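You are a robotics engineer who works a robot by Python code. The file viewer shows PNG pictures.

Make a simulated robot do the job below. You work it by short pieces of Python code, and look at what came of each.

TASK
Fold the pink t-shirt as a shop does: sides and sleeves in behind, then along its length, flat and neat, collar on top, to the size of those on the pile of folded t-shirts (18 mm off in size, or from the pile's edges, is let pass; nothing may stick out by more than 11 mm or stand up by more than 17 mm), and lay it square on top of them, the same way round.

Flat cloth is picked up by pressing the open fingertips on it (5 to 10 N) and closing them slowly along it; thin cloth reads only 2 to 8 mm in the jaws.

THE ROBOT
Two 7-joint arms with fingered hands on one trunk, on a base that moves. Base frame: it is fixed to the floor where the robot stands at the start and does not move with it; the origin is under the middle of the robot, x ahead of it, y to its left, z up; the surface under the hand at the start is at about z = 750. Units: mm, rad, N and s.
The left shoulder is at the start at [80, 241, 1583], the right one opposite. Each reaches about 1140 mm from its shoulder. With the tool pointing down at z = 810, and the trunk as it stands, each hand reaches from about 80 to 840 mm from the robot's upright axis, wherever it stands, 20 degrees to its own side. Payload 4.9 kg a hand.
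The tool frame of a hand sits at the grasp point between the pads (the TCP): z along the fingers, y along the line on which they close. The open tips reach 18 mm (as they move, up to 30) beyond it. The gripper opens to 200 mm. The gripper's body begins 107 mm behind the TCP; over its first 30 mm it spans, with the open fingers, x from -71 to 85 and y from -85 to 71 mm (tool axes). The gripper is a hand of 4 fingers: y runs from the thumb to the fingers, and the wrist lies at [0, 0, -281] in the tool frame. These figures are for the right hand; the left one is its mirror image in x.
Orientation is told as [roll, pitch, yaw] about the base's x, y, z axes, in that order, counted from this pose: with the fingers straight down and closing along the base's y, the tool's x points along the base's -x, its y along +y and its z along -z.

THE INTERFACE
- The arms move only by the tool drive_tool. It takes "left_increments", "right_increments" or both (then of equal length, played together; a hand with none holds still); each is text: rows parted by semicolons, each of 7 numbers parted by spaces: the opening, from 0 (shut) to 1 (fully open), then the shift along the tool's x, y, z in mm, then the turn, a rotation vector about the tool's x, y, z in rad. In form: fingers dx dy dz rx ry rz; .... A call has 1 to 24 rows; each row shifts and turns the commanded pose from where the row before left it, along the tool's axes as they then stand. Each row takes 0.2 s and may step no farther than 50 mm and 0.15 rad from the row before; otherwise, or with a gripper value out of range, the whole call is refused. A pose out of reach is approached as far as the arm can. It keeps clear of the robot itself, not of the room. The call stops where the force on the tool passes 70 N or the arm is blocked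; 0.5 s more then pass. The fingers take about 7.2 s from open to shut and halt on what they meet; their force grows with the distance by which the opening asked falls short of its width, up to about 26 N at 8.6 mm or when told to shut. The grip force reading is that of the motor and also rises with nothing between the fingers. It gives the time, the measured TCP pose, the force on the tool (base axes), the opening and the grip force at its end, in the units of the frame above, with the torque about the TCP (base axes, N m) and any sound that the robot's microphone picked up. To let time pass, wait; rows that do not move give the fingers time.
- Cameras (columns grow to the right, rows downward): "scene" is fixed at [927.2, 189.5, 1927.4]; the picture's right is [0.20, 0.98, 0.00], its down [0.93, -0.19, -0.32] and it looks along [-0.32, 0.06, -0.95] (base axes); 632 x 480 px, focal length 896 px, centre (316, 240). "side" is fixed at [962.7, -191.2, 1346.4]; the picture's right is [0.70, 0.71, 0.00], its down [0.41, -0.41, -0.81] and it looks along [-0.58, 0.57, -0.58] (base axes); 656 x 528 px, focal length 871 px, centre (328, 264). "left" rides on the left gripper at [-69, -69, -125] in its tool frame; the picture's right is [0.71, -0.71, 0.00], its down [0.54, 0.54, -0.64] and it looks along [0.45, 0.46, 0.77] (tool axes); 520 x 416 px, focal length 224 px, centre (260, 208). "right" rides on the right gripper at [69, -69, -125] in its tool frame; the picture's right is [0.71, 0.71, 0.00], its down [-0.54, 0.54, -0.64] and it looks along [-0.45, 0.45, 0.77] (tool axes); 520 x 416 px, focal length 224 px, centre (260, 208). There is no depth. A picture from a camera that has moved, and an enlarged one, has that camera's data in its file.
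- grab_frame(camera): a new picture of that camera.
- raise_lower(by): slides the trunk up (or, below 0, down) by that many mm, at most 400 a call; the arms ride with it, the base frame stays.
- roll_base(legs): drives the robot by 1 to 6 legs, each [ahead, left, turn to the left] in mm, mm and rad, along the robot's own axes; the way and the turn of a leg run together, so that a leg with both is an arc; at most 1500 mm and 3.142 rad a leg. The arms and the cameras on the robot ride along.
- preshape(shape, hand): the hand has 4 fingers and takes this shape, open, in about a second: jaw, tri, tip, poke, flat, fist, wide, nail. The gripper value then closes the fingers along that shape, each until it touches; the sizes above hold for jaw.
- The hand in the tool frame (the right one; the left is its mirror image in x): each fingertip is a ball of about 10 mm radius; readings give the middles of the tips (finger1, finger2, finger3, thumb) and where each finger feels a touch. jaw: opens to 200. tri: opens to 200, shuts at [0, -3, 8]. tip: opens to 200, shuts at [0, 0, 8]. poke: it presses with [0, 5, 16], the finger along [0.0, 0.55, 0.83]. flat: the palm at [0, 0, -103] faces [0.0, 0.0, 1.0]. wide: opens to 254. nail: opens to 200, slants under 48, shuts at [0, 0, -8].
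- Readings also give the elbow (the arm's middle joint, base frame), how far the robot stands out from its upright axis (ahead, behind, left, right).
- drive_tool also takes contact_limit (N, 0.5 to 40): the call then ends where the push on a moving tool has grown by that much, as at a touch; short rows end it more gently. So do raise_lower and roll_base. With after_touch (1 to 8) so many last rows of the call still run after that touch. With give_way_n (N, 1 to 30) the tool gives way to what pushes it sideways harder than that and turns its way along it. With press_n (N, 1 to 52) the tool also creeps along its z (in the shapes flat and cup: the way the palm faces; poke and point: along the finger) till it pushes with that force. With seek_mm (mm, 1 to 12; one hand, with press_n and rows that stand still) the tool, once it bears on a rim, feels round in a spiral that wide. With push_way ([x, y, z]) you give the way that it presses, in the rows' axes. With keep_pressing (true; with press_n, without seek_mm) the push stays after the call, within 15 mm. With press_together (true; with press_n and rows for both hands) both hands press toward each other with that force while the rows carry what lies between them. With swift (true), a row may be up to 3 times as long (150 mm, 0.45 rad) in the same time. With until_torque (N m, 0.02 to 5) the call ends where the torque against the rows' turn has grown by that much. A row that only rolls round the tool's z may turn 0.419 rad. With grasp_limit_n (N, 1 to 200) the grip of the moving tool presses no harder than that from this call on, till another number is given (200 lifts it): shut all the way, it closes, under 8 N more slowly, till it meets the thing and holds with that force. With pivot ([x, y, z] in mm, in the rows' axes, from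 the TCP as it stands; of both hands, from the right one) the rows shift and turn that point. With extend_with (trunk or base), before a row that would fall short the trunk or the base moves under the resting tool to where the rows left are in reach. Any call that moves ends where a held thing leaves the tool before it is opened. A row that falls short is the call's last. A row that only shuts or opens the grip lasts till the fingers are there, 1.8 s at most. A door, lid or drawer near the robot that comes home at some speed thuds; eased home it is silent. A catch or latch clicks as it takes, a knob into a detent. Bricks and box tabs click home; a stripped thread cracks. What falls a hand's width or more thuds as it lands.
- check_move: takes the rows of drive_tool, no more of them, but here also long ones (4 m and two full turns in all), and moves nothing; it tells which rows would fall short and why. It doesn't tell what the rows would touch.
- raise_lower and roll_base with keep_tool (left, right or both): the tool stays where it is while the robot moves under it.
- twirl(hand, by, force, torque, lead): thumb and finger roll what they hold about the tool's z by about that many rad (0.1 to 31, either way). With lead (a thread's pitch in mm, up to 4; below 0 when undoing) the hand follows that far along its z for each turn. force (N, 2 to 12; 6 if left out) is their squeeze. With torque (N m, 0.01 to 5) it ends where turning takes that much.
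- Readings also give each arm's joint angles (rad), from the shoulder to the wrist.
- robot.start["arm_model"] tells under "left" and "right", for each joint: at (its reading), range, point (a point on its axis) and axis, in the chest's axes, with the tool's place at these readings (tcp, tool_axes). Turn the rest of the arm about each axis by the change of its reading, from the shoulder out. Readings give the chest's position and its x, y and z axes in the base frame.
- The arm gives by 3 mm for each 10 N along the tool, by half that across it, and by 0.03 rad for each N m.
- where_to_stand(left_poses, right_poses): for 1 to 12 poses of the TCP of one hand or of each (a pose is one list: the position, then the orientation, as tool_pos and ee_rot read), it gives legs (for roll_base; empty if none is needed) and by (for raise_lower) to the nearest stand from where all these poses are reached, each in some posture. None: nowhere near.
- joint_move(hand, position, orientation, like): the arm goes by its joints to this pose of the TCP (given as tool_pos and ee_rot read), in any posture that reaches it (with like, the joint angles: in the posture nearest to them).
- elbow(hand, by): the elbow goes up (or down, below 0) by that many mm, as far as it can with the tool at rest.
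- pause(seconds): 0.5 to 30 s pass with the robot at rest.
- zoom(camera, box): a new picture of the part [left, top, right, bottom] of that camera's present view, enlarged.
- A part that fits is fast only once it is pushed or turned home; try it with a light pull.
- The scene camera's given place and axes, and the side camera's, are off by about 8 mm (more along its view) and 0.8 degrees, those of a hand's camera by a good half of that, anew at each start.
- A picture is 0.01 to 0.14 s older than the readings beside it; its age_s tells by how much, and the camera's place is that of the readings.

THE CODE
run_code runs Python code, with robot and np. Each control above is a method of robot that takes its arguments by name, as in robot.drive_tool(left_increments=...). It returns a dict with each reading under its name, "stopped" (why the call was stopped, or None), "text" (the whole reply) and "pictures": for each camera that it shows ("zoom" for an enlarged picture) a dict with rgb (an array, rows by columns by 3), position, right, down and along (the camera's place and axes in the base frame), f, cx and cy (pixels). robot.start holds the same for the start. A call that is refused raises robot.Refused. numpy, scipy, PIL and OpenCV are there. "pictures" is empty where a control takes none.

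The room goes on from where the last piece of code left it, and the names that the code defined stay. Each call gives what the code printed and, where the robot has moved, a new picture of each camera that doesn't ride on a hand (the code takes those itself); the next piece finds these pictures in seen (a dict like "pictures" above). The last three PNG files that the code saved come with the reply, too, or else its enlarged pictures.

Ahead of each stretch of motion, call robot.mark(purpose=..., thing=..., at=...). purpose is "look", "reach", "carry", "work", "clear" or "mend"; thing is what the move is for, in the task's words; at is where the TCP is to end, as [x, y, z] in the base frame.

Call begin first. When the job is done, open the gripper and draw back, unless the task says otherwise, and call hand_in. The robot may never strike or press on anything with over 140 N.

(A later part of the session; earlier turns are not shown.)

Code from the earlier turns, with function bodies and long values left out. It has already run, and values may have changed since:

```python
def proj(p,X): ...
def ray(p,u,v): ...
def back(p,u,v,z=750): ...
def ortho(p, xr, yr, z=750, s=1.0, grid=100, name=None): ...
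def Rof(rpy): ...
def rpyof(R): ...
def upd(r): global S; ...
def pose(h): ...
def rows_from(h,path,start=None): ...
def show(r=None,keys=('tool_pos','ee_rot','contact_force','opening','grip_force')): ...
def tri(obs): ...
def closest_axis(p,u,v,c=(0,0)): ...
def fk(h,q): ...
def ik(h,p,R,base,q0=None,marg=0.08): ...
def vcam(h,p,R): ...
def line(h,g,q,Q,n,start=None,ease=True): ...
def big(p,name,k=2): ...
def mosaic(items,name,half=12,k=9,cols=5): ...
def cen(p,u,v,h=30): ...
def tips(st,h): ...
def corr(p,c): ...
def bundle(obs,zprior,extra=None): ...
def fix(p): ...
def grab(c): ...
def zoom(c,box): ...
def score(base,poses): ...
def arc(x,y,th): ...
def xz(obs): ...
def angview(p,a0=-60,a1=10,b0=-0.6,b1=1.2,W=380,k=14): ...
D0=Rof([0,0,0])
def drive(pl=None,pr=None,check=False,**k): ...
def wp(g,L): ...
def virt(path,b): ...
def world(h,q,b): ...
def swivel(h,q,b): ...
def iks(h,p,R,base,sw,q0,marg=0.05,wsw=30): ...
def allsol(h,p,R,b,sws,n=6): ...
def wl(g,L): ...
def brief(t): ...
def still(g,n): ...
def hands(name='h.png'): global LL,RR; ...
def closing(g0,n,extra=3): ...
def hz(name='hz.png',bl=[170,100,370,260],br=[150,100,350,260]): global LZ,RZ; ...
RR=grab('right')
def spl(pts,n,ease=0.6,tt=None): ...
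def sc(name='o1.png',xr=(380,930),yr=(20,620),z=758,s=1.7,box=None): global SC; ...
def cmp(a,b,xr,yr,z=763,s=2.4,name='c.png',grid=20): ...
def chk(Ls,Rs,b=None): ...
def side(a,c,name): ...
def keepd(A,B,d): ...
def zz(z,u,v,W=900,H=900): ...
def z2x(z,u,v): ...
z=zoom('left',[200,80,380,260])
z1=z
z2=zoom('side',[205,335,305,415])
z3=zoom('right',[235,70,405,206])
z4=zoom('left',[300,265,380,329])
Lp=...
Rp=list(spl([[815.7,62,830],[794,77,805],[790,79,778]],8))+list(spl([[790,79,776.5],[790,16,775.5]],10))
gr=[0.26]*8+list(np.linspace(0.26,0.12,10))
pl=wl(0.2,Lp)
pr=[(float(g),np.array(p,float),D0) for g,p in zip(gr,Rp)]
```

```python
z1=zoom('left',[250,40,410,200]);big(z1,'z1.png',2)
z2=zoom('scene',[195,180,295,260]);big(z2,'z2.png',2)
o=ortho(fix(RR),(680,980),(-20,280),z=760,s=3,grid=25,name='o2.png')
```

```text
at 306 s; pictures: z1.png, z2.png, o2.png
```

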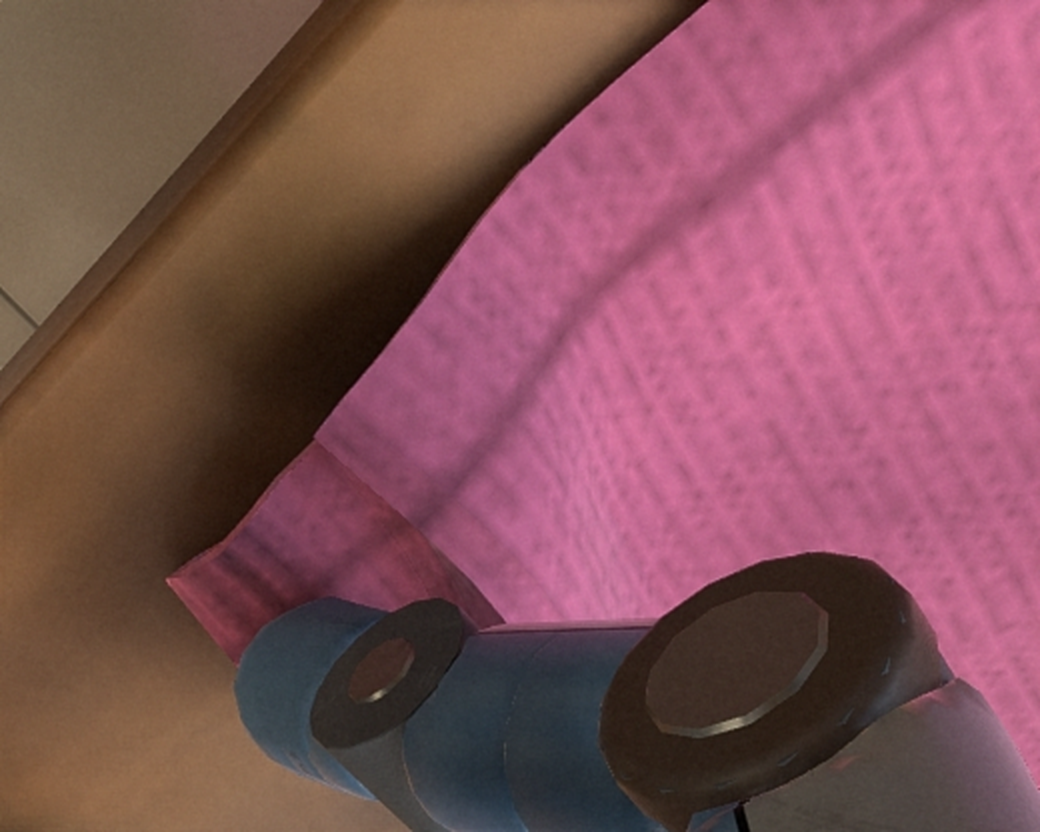

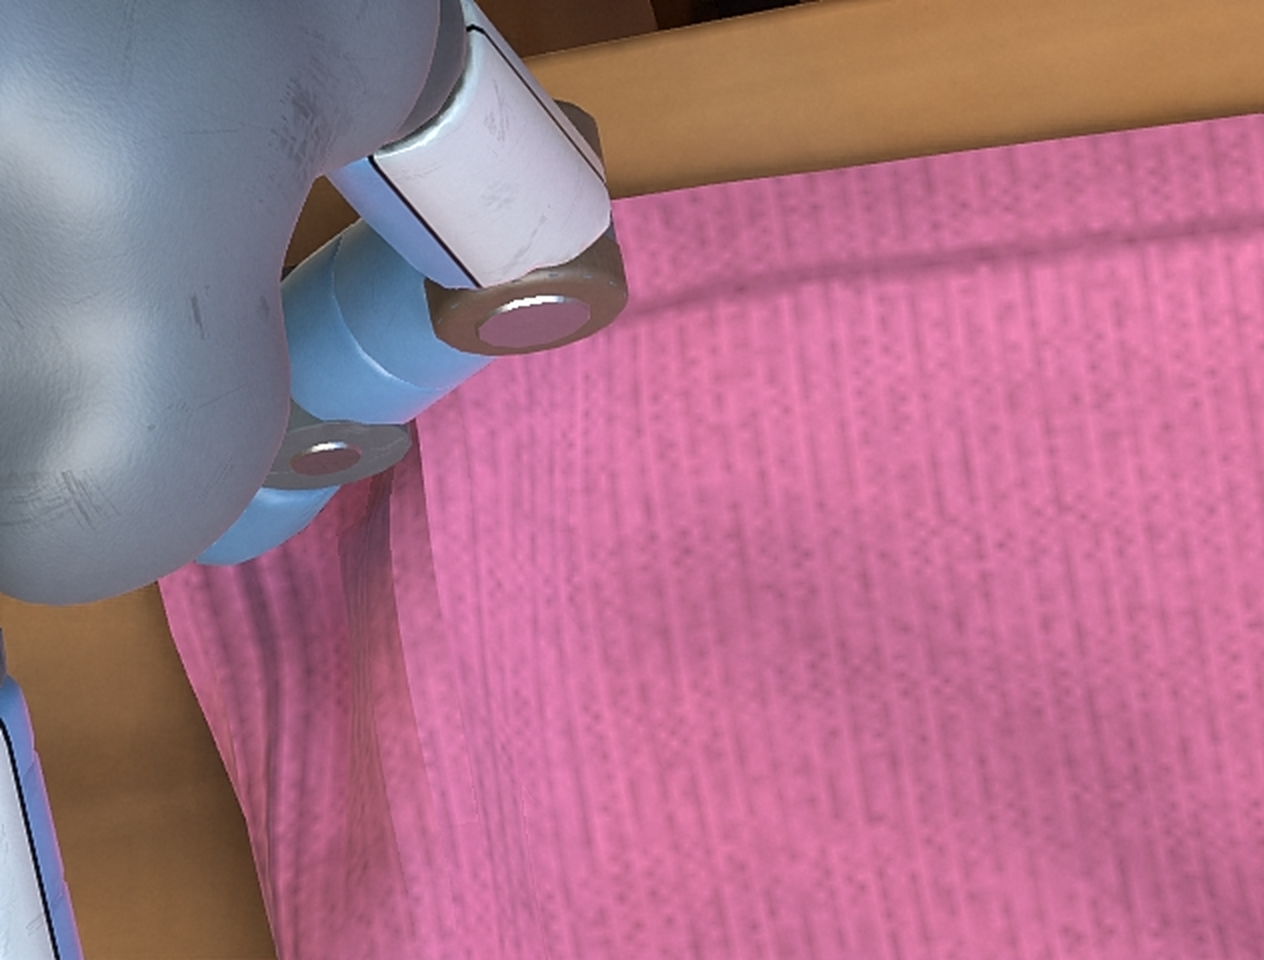

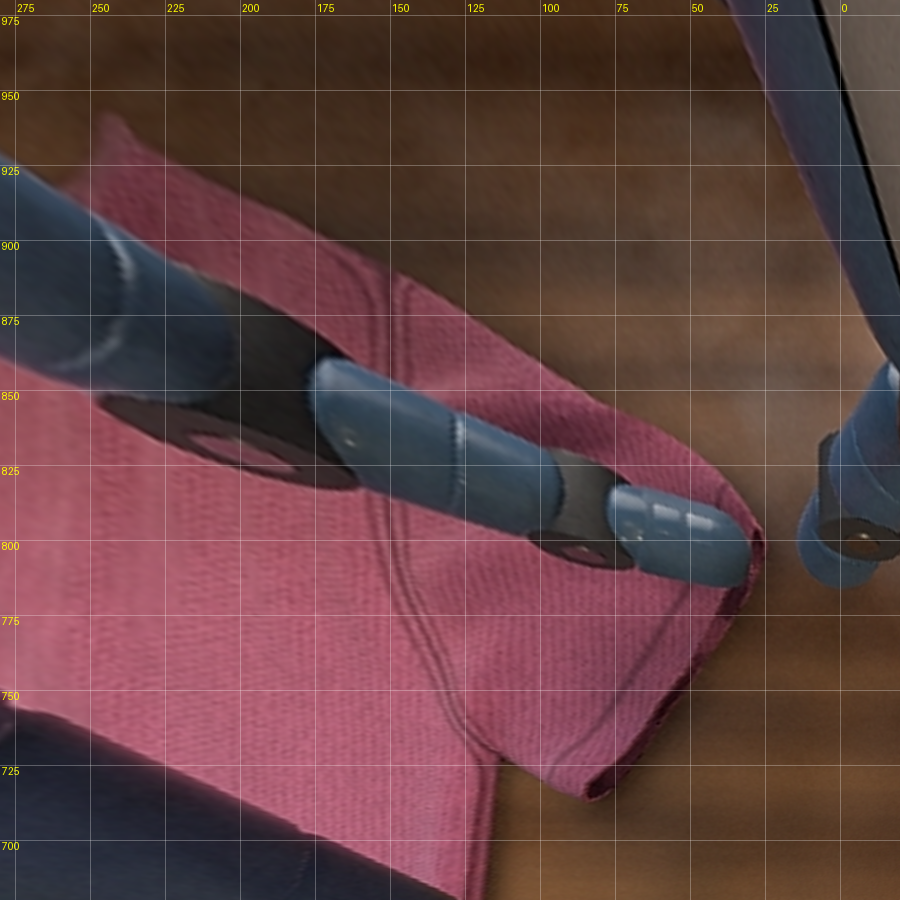

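```python
robot.mark(purpose='reach',thing='pink t-shirt (hem corner and sleeve tip, first side)',at=[790,48,770])
Lp=list(spl([[467,100.4,770.5],[466,102,786],[461,117,798],[458,129,792],[458,129,777]],10))
Rp=list(spl([[790,15.8,775.7],[790,18,790],[790,34,800],[790,48,793],[790,48,777]],10))
gr=[0.14,0.16,0.19,0.22,0.25]+[0.26]*5
r=drive(wl(0.18,Lp),[(float(g),np.array(p,float),D0) for g,p in zip(gr,Rp)])
r=upd(robot.drive_tool(left_increments=still(0.18,4)+'; '+closing(0.18,11),right_increments=still(0.26,4)+'; '+closing(0.26,11),press_n=6,grasp_limit_n=15))
show()
hz('hz.png')
sc('o1.png',xr=(380,950),yr=(-50,620))
```

```text
t 311.2 stopped stopped in row 6 (left hand): the held thing left the tool; the commanded pose is now the measured one base [97.4, 306.6, 0.374] chest [106.0, 300.3, 1409.5]
left tool_pos=[458.4, 127.9, 770.2] ee_rot=[0.002, -0.002, -3.136] contact_force=[-0.6, -1.5, 6.3] opening=28.3 grip_force=0.1
right tool_pos=[789.2, 47.5, 765.5] ee_rot=[0.0, 0.0, -0.002] contact_force=[-1.6, -0.8, 0.1] opening=33.1 grip_force=12.7
at 312 s; pictures: scene, side, hz.png, o1.png
```

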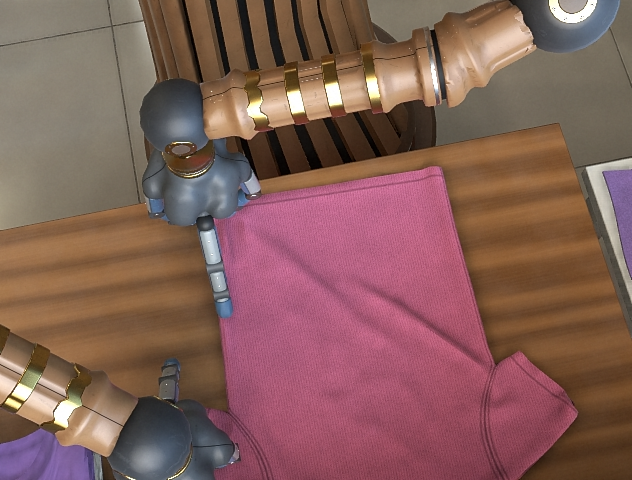

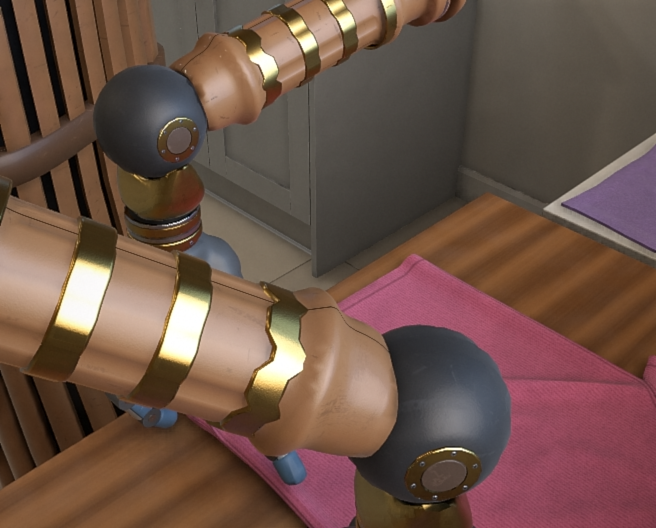

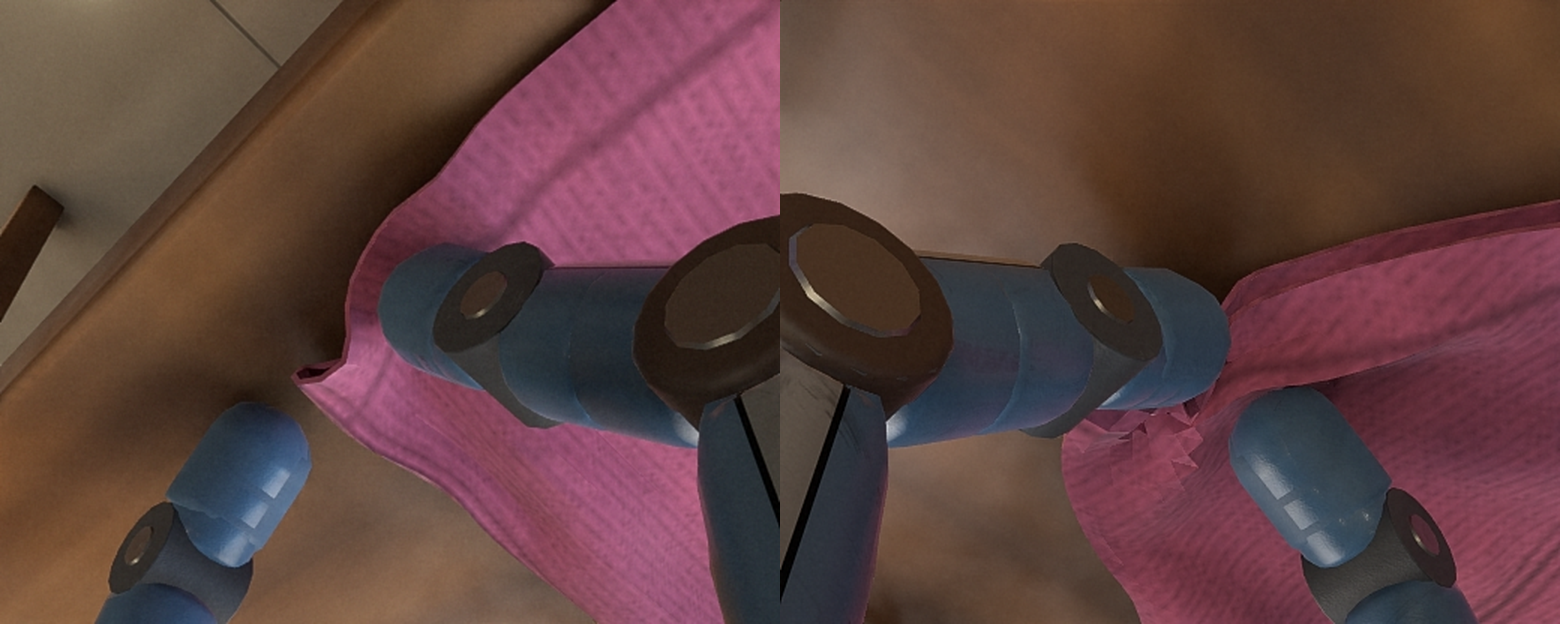

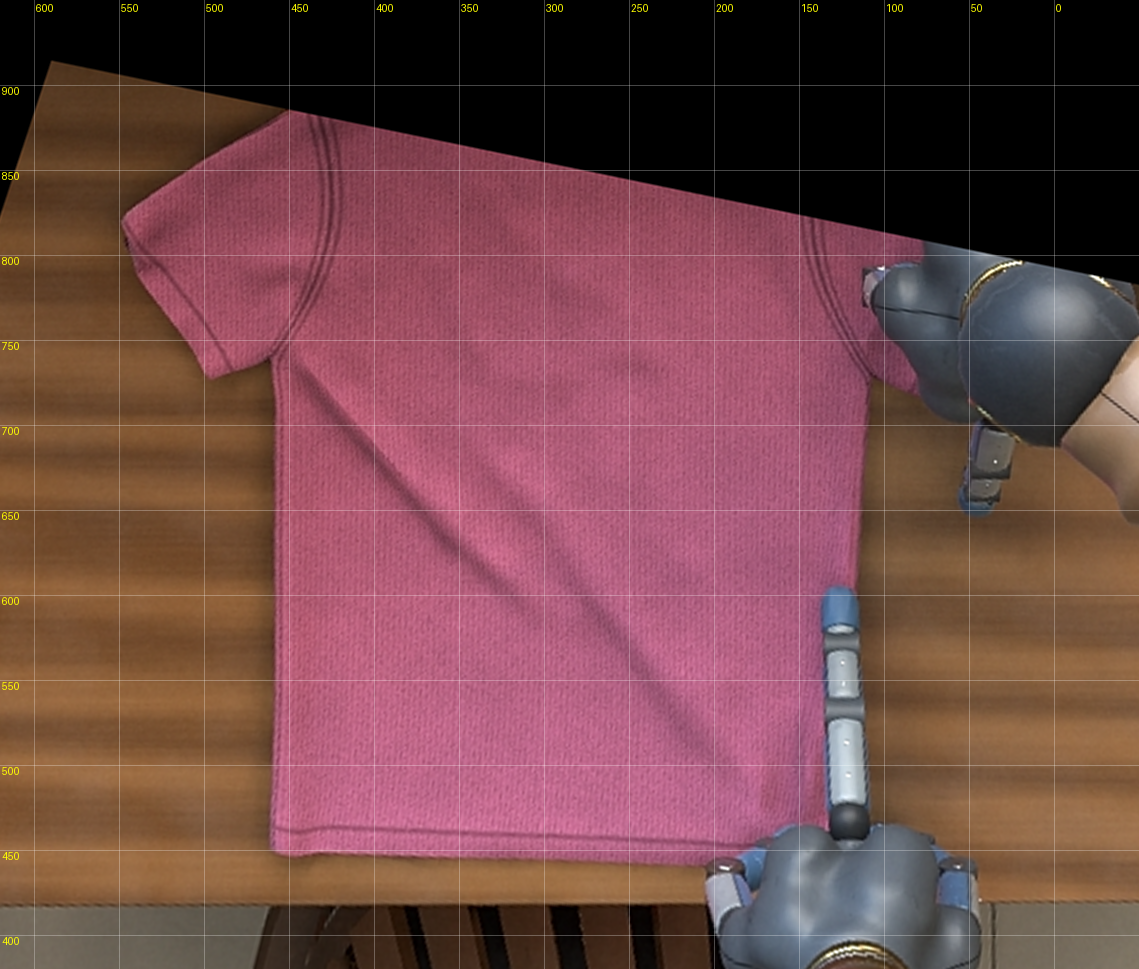

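```python
r=upd(robot.drive_tool(left_increments=closing(0.13,7),right_increments=closing(0.15,7),press_n=5,grasp_limit_n=20))
show()
hz('hz.png')
```

```text
t 316.4 stopped None base [97.4, 306.7, 0.374] chest [105.3, 300.9, 1409.6]
left tool_pos=[458.4, 129.2, 766.8] ee_rot=[0.002, 0.004, -3.136] contact_force=[-0.2, -0.2, 4.4] opening=16.1 grip_force=20.2
right tool_pos=[789.5, 47.2, 765.5] ee_rot=[-0.002, 0.0, -0.004] contact_force=[-3.0, 1.2, 5.9] opening=14.6 grip_force=19.9
at 316 s; pictures: scene, side, hz.png
```

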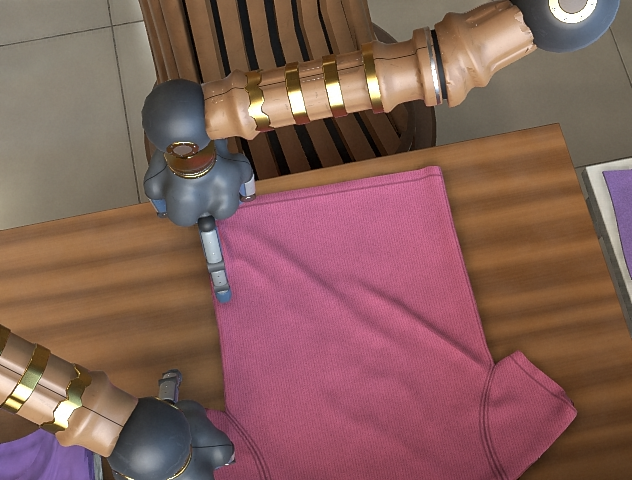

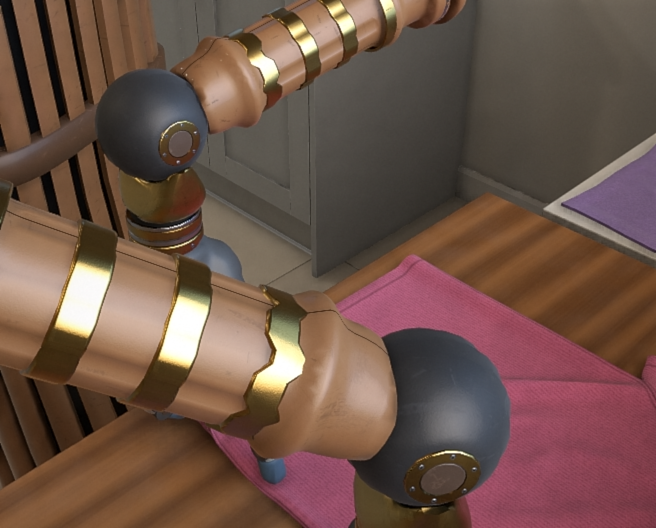

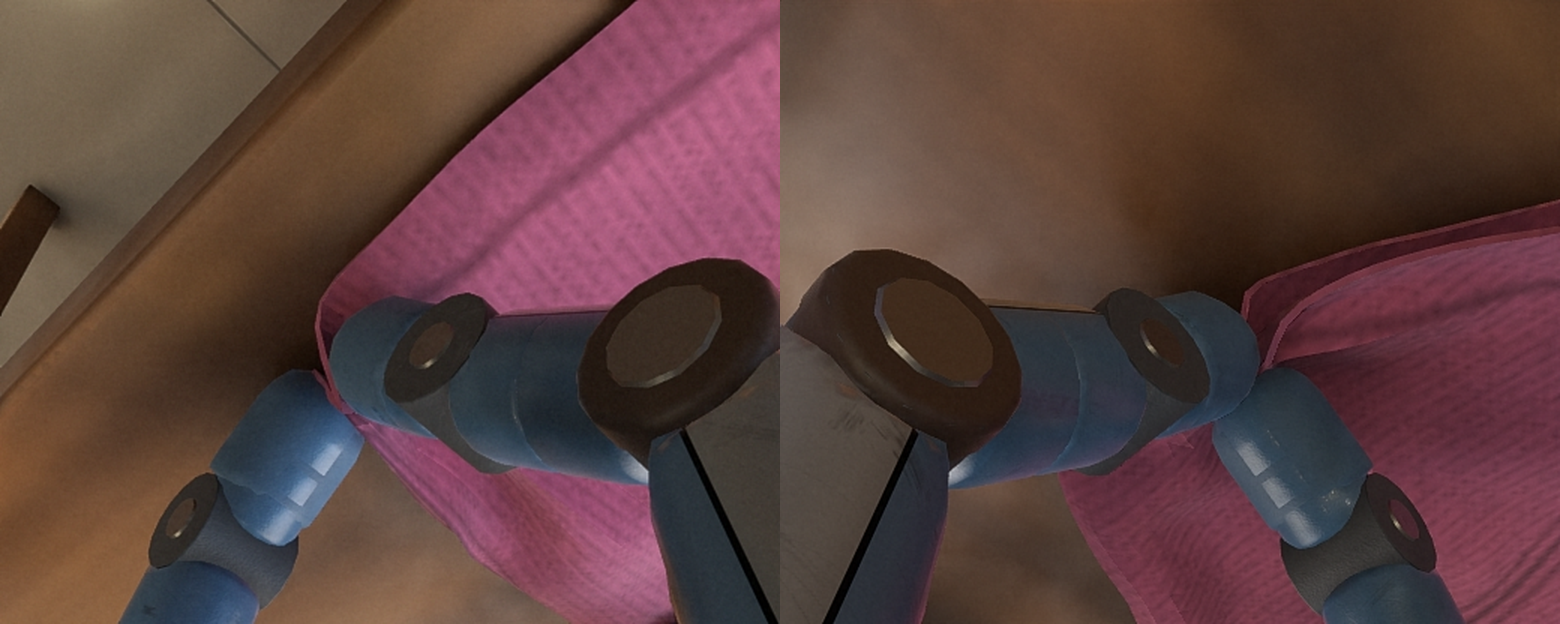

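```python
z1=zoom('right',[220,150,330,238]);big(z1,'z1.png',2)
z2=zoom('left',[270,300,370,380]);big(z2,'z2.png',2)
```

```text
at 316 s; pictures: z1.png, z2.png
```

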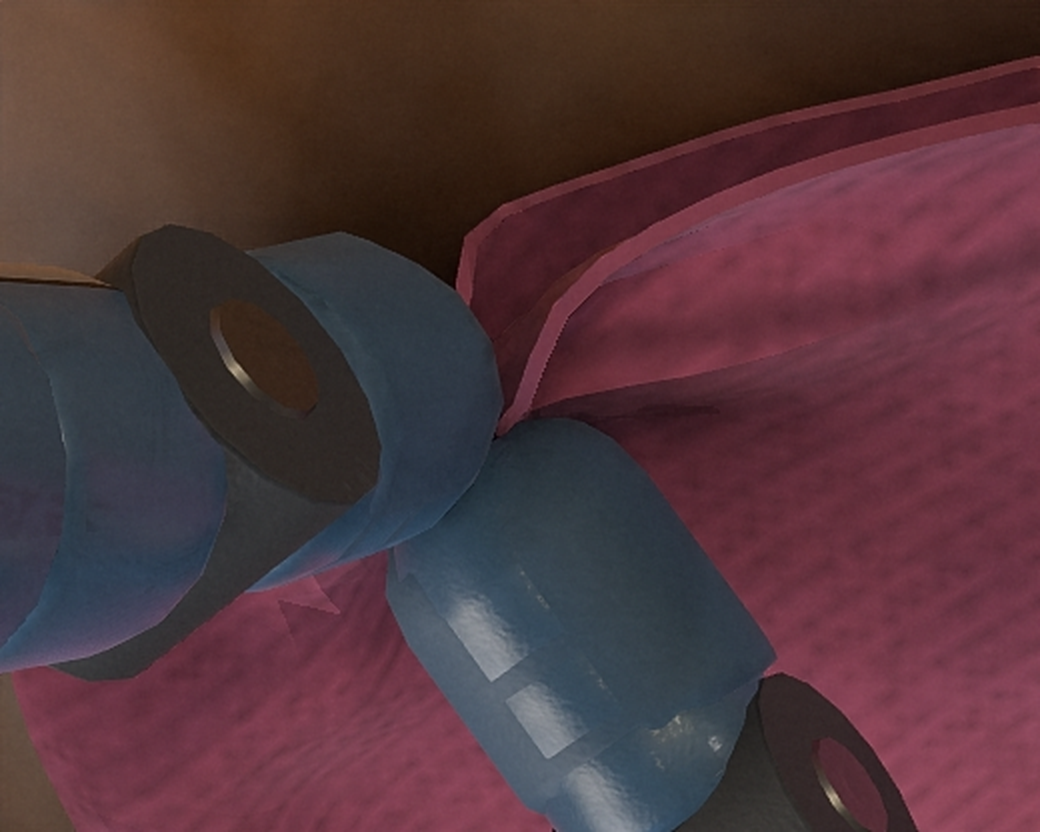

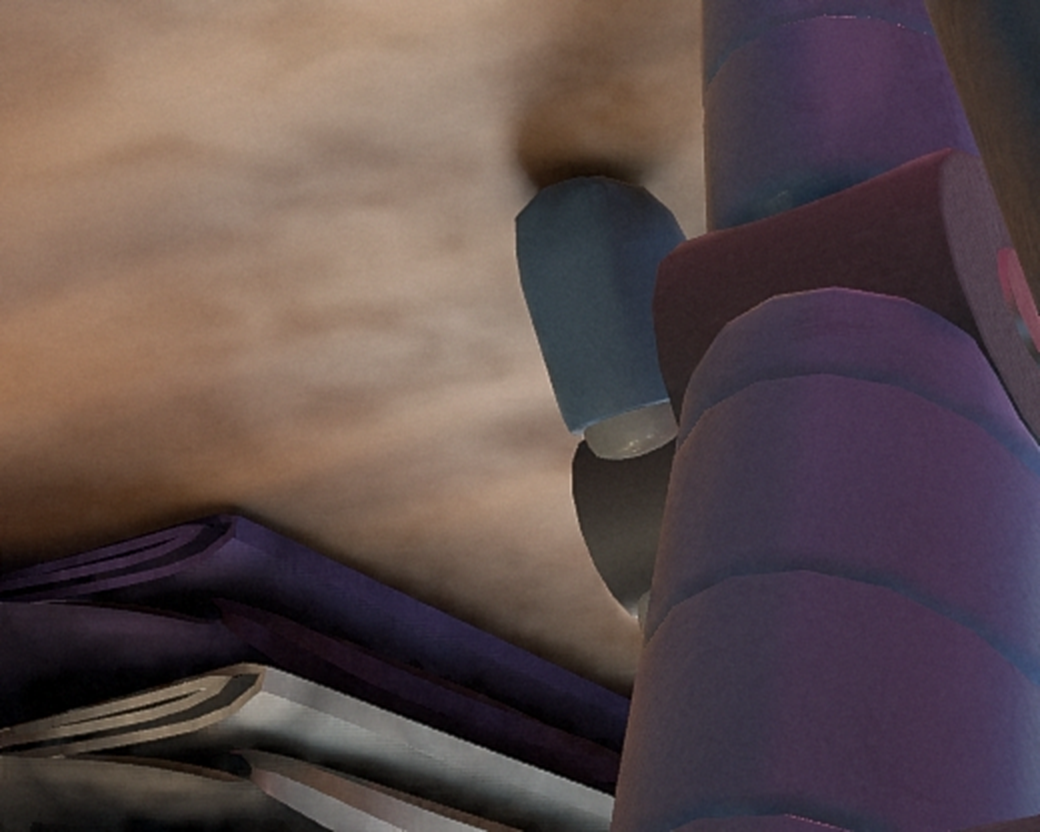

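```python
robot.mark(purpose='work',thing='pink t-shirt (draw the first side taut)',at=[800,36,783])
pl=wl(0,spl([[458.4,129,766.8],[459,128,778],[464,124,783]],8))
pr=wp(0,spl([[789.5,47.2,765.5],[790,46,777],[800,36,783]],8))
r=drive(pl,pr)
show()
hz('hz.png')
sc('o1.png',xr=(380,950),yr=(-50,620))
```

```text
t 318.4 stopped None base [97.4, 306.7, 0.374] chest [106.5, 300.4, 1409.5]
left tool_pos=[463.4, 124.1, 781.9] ee_rot=[0.0, -0.007, 3.138] contact_force=[-1.4, 0.5, -1.7] opening=15.8 grip_force=19.9
right tool_pos=[799.9, 35.8, 780.3] ee_rot=[0.0, 0.0, -0.002] contact_force=[-1.3, 0.4, -1.7] opening=14.4 grip_force=19.6
at 319 s; pictures: scene, side, hz.png, o1.png
```

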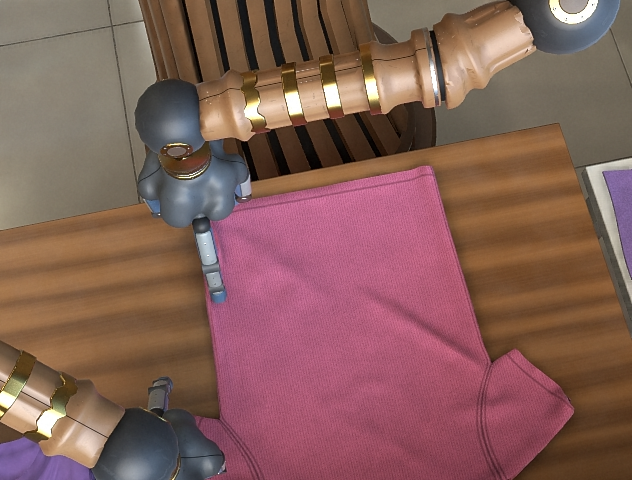

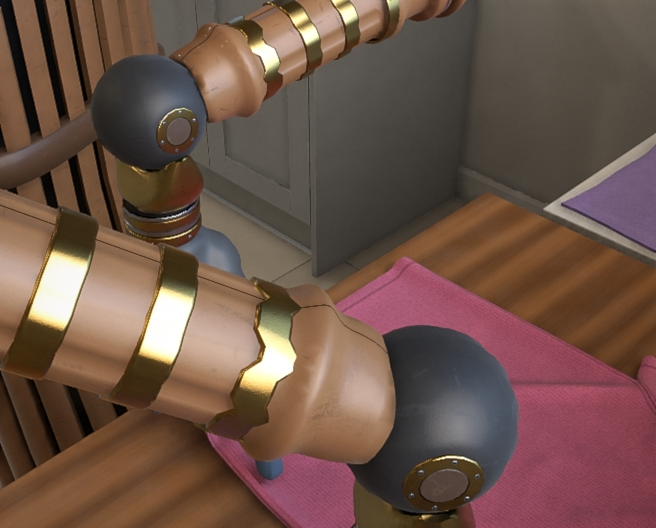

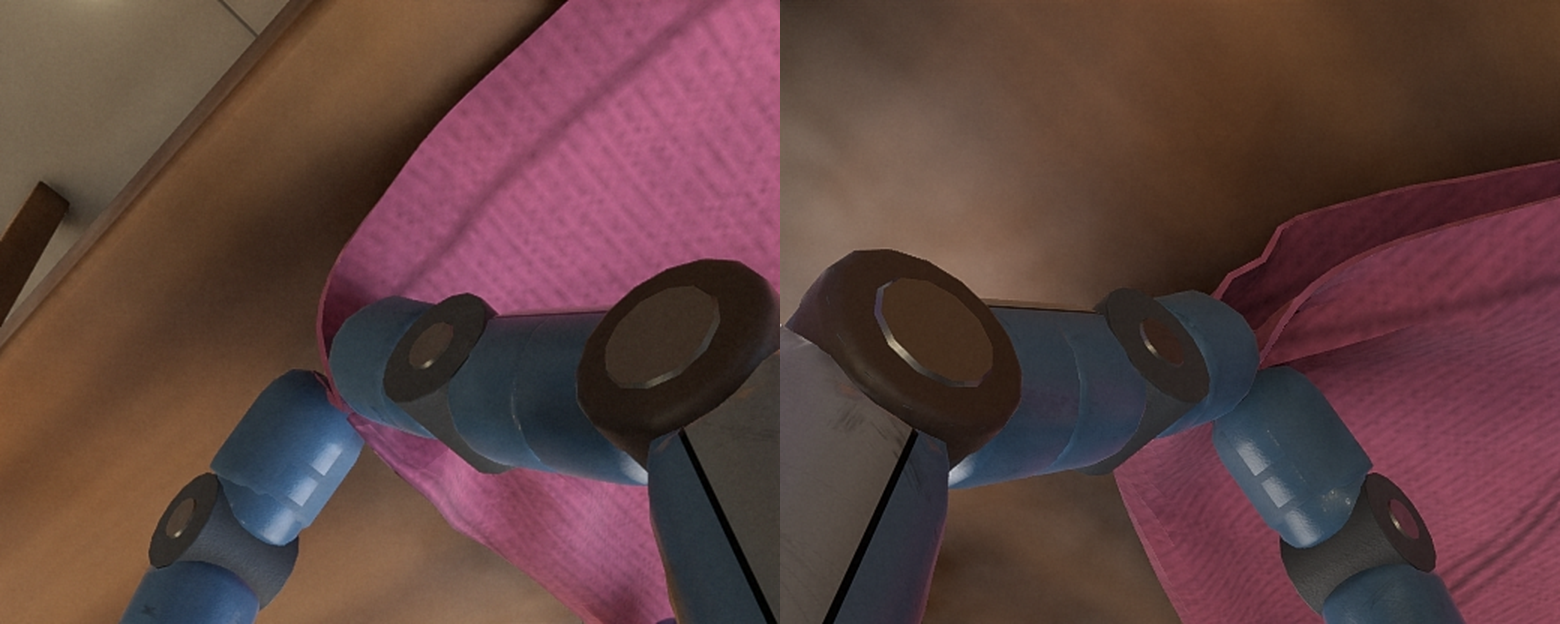

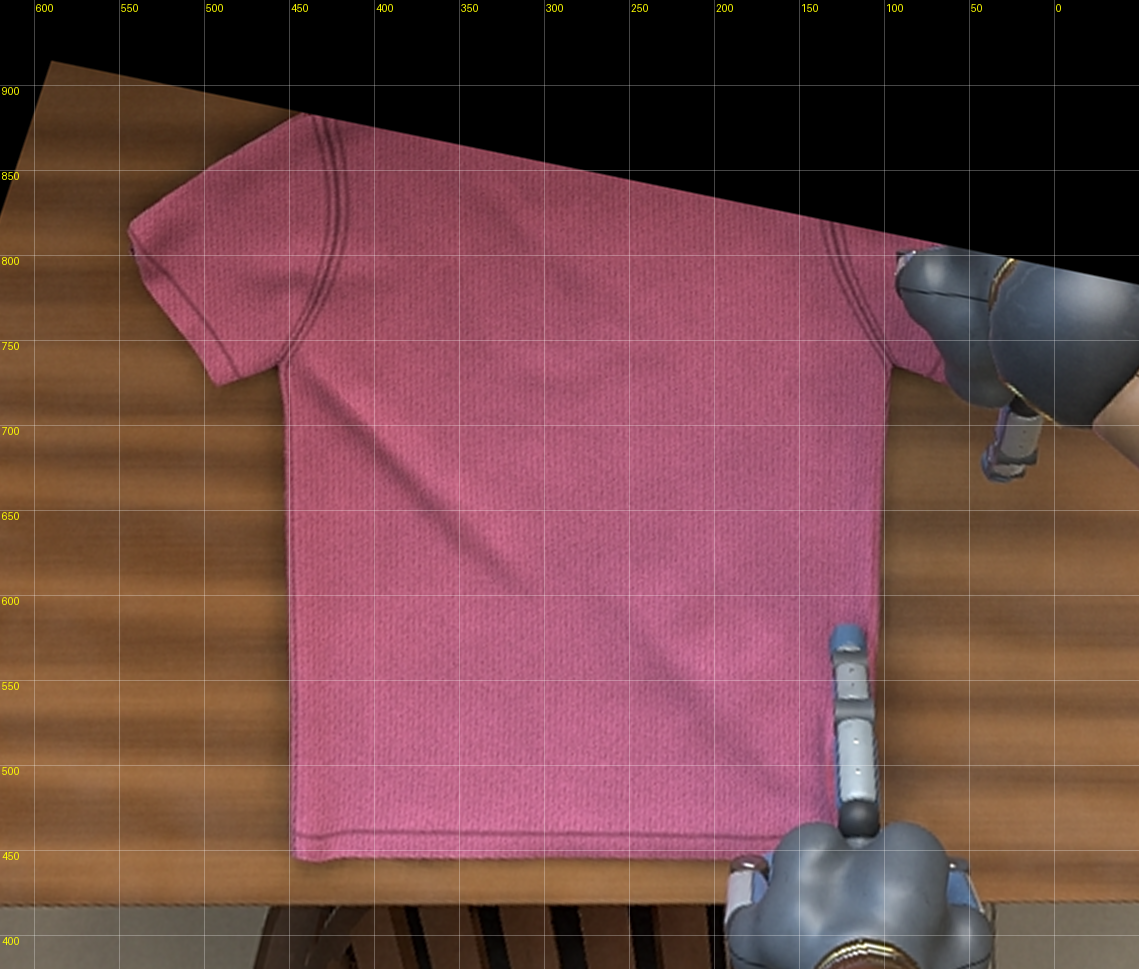

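```python
robot.mark(purpose='work',thing='pink t-shirt (fold the first side and sleeve in)',at=[797,316,786])
a=-0.5
Rk=[[800,36,781,0,0,0],[800,88,828,0,0,0],[799,150,888,0.15*a,0,0],[799,190,908,0.4*a,0,0],[798,225,888,0.7*a,0,0],[798,256,858,0.9*a,0,0],[797,288,824,a,0,0],[797,308,800,a,0,0]]
Lk=[[463.4,124,782,0,0,0],[463,140,795,0,0,0],[463,160,812,0.15*a,0,0],[462.6,173,819,0.4*a,0,0],[462.3,184,815,0.7*a,0,0],[462,194,807,0.9*a,0,0],[461.6,203,798,a,0,0],[461.3,209,791,a,0,0]]
tt=np.r_[0,np.cumsum(np.linalg.norm(np.diff(np.array(Rk)[:,:3],axis=0),axis=1))];tt/=tt[-1]
RP=spl(Rk,24,tt=tt);LP=spl(Lk,24,tt=tt)
print(brief(drive(wl(0,LP),wp(0,RP),check=True)))
print(RP[14:].round(2))
```

```text
['every row is in reach']
[[ 7.9801e+02  2.2332e+02  8.8926e+02 -3.4000e-01  0.0000e+00  0.0000e+00]
 [ 7.9800e+02  2.3725e+02  8.7743e+02 -3.9000e-01  0.0000e+00  0.0000e+00]
 [ 7.9800e+02  2.4968e+02  8.6457e+02 -4.3000e-01  0.0000e+00  0.0000e+00]
 [ 7.9793e+02  2.6140e+02  8.5250e+02 -4.6000e-01  0.0000e+00  0.0000e+00]
 [ 7.9750e+02  2.7224e+02  8.4122e+02 -4.8000e-01  0.0000e+00  0.0000e+00]
 [ 7.9710e+02  2.8198e+02  8.3073e+02 -5.0000e-01  0.0000e+00  0.0000e+00]
 [ 7.9700e+02  2.9048e+02  8.2117e+02 -5.0000e-01  0.0000e+00  0.0000e+00]
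 [ 7.9700e+02  2.9767e+02  8.1271e+02 -5.0000e-01  0.0000e+00  0.0000e+00]
 [ 7.9700e+02  3.0353e+02  8.0558e+02 -5.0000e-01  0.0000e+00  0.0000e+00]
 [ 7.9700e+02  3.0800e+02  8.0000e+02 -5.0000e-01  0.0000e+00  0.0000e+00]]
at 319 s; pictures: scene, side
```

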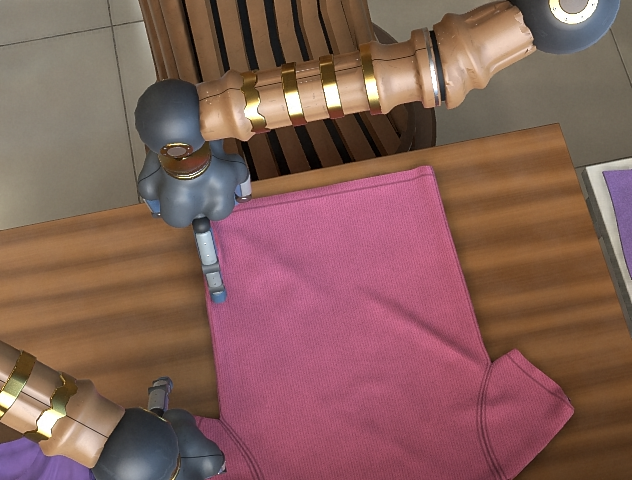

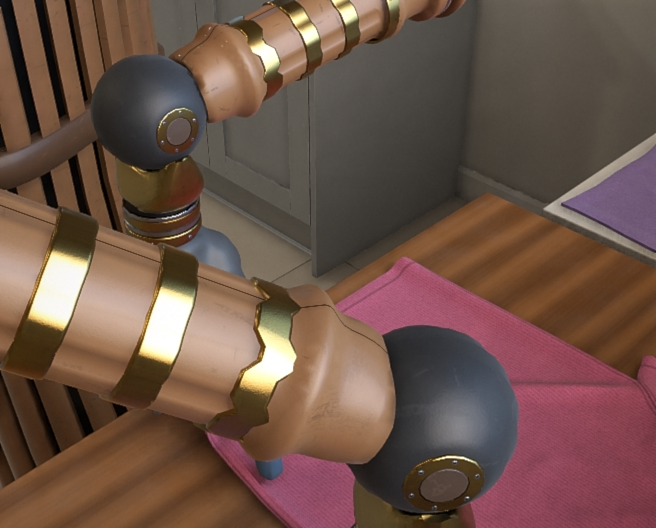

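```python
r=drive(wl(0,LP[:18]),wp(0,RP[:18]))
show()
hands('h.png')
sc('o1.png',xr=(380,950),yr=(50,570))
zs=zoom('side',[220,260,656,528]);big(zs,'z2.png',2)
```

```text
t 322.6 stopped None base [97.4, 306.7, 0.374] chest [106.9, 304.4, 1409.8]
left tool_pos=[462.3, 195.8, 805.9] ee_rot=[0.461, 0.002, -3.138] contact_force=[-0.3, 0.3, 1.3] opening=15.8 grip_force=20.1
right tool_pos=[797.0, 262.1, 852.5] ee_rot=[-0.464, 0.003, 0.002] contact_force=[0.0, 1.2, -1.9] opening=14.4 grip_force=19.5
at 323 s; pictures: scene, side, h.png, o1.png, z2.png
```

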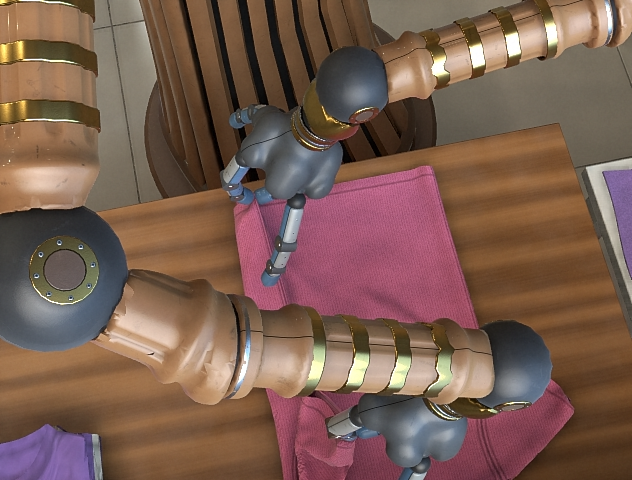

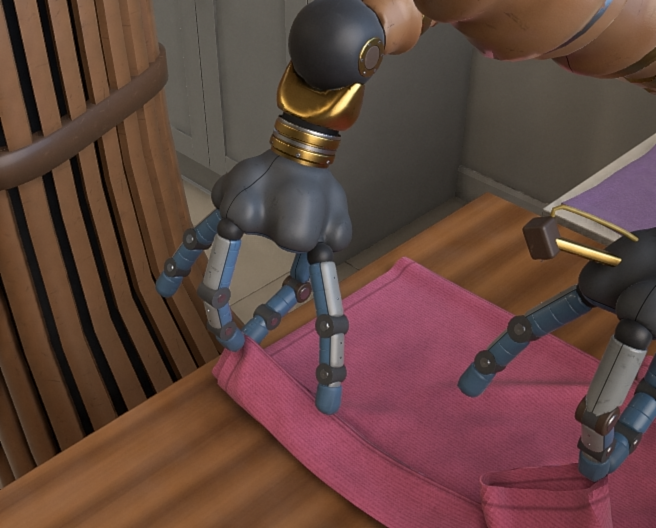

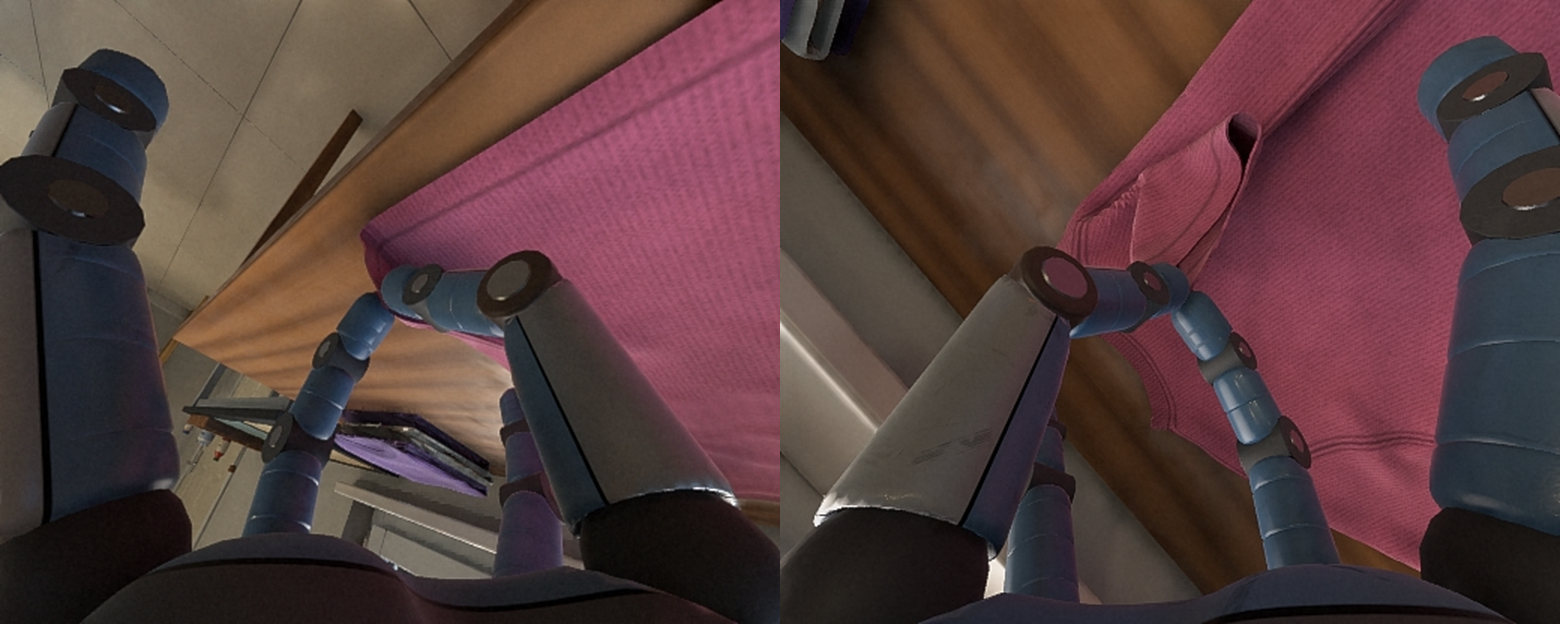

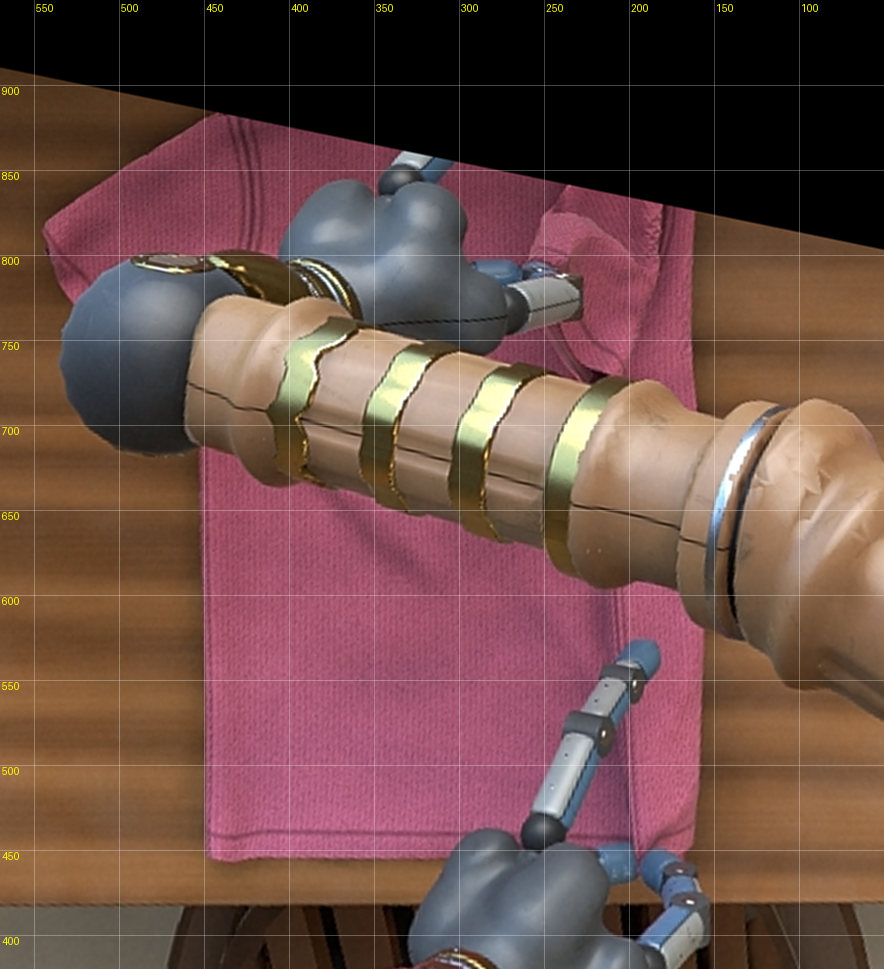

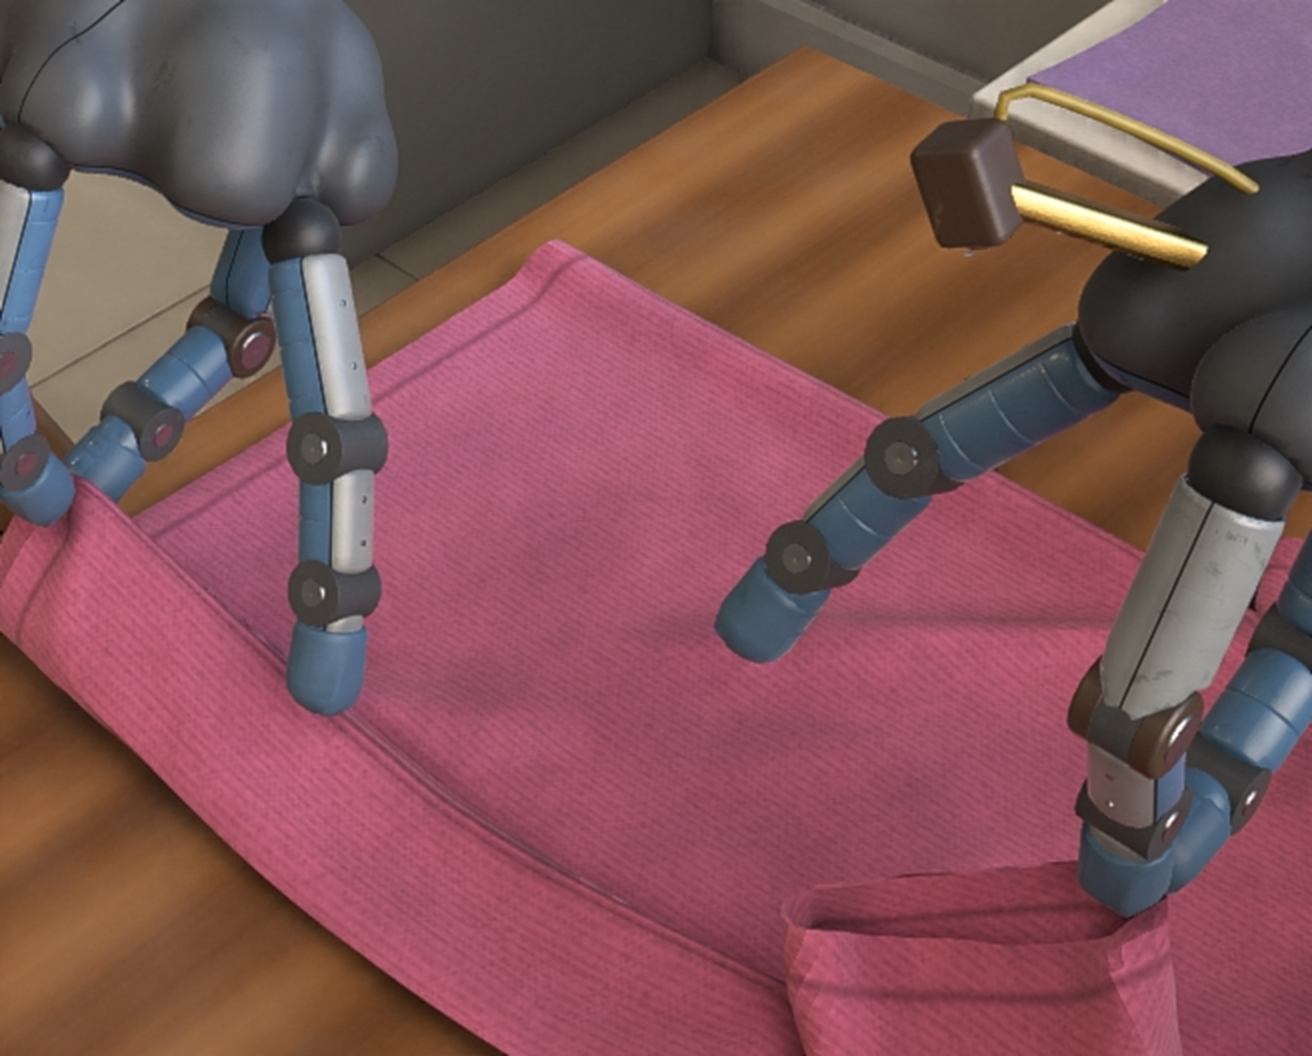

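```python
a=-0.5
Rk=[[797,262,852.5,-0.464,0,0],[797,300,832,a,0,0],[797,330,808,a,0,0]]
Lk=[[462.3,195.8,806,-0.461,0,0],[462,212,801,a,0,0],[461.5,224,793,a,0,0]]
tt=[0,0.53,1]
r=drive(wl(0,spl(Lk,8,tt=tt)),wp(0,spl(Rk,8,tt=tt)))
show()
hands('h.png')
sc('o1.png',xr=(380,950),yr=(50,570))
zs=zoom('side',[220,260,656,528]);big(zs,'z2.png',2)
```

```text
t 324.9 stopped None base [97.4, 306.7, 0.374] chest [106.7, 304.3, 1408.7]
left tool_pos=[461.4, 224.3, 792.4] ee_rot=[0.496, -0.005, 3.14] contact_force=[0.5, 1.6, 1.1] opening=15.8 grip_force=20.1
right tool_pos=[797.1, 329.8, 808.6] ee_rot=[-0.494, -0.002, 0.002] contact_force=[1.0, -1.3, 0.3] opening=14.4 grip_force=20.8
at 325 s; pictures: scene, side, h.png, o1.png, z2.png
```

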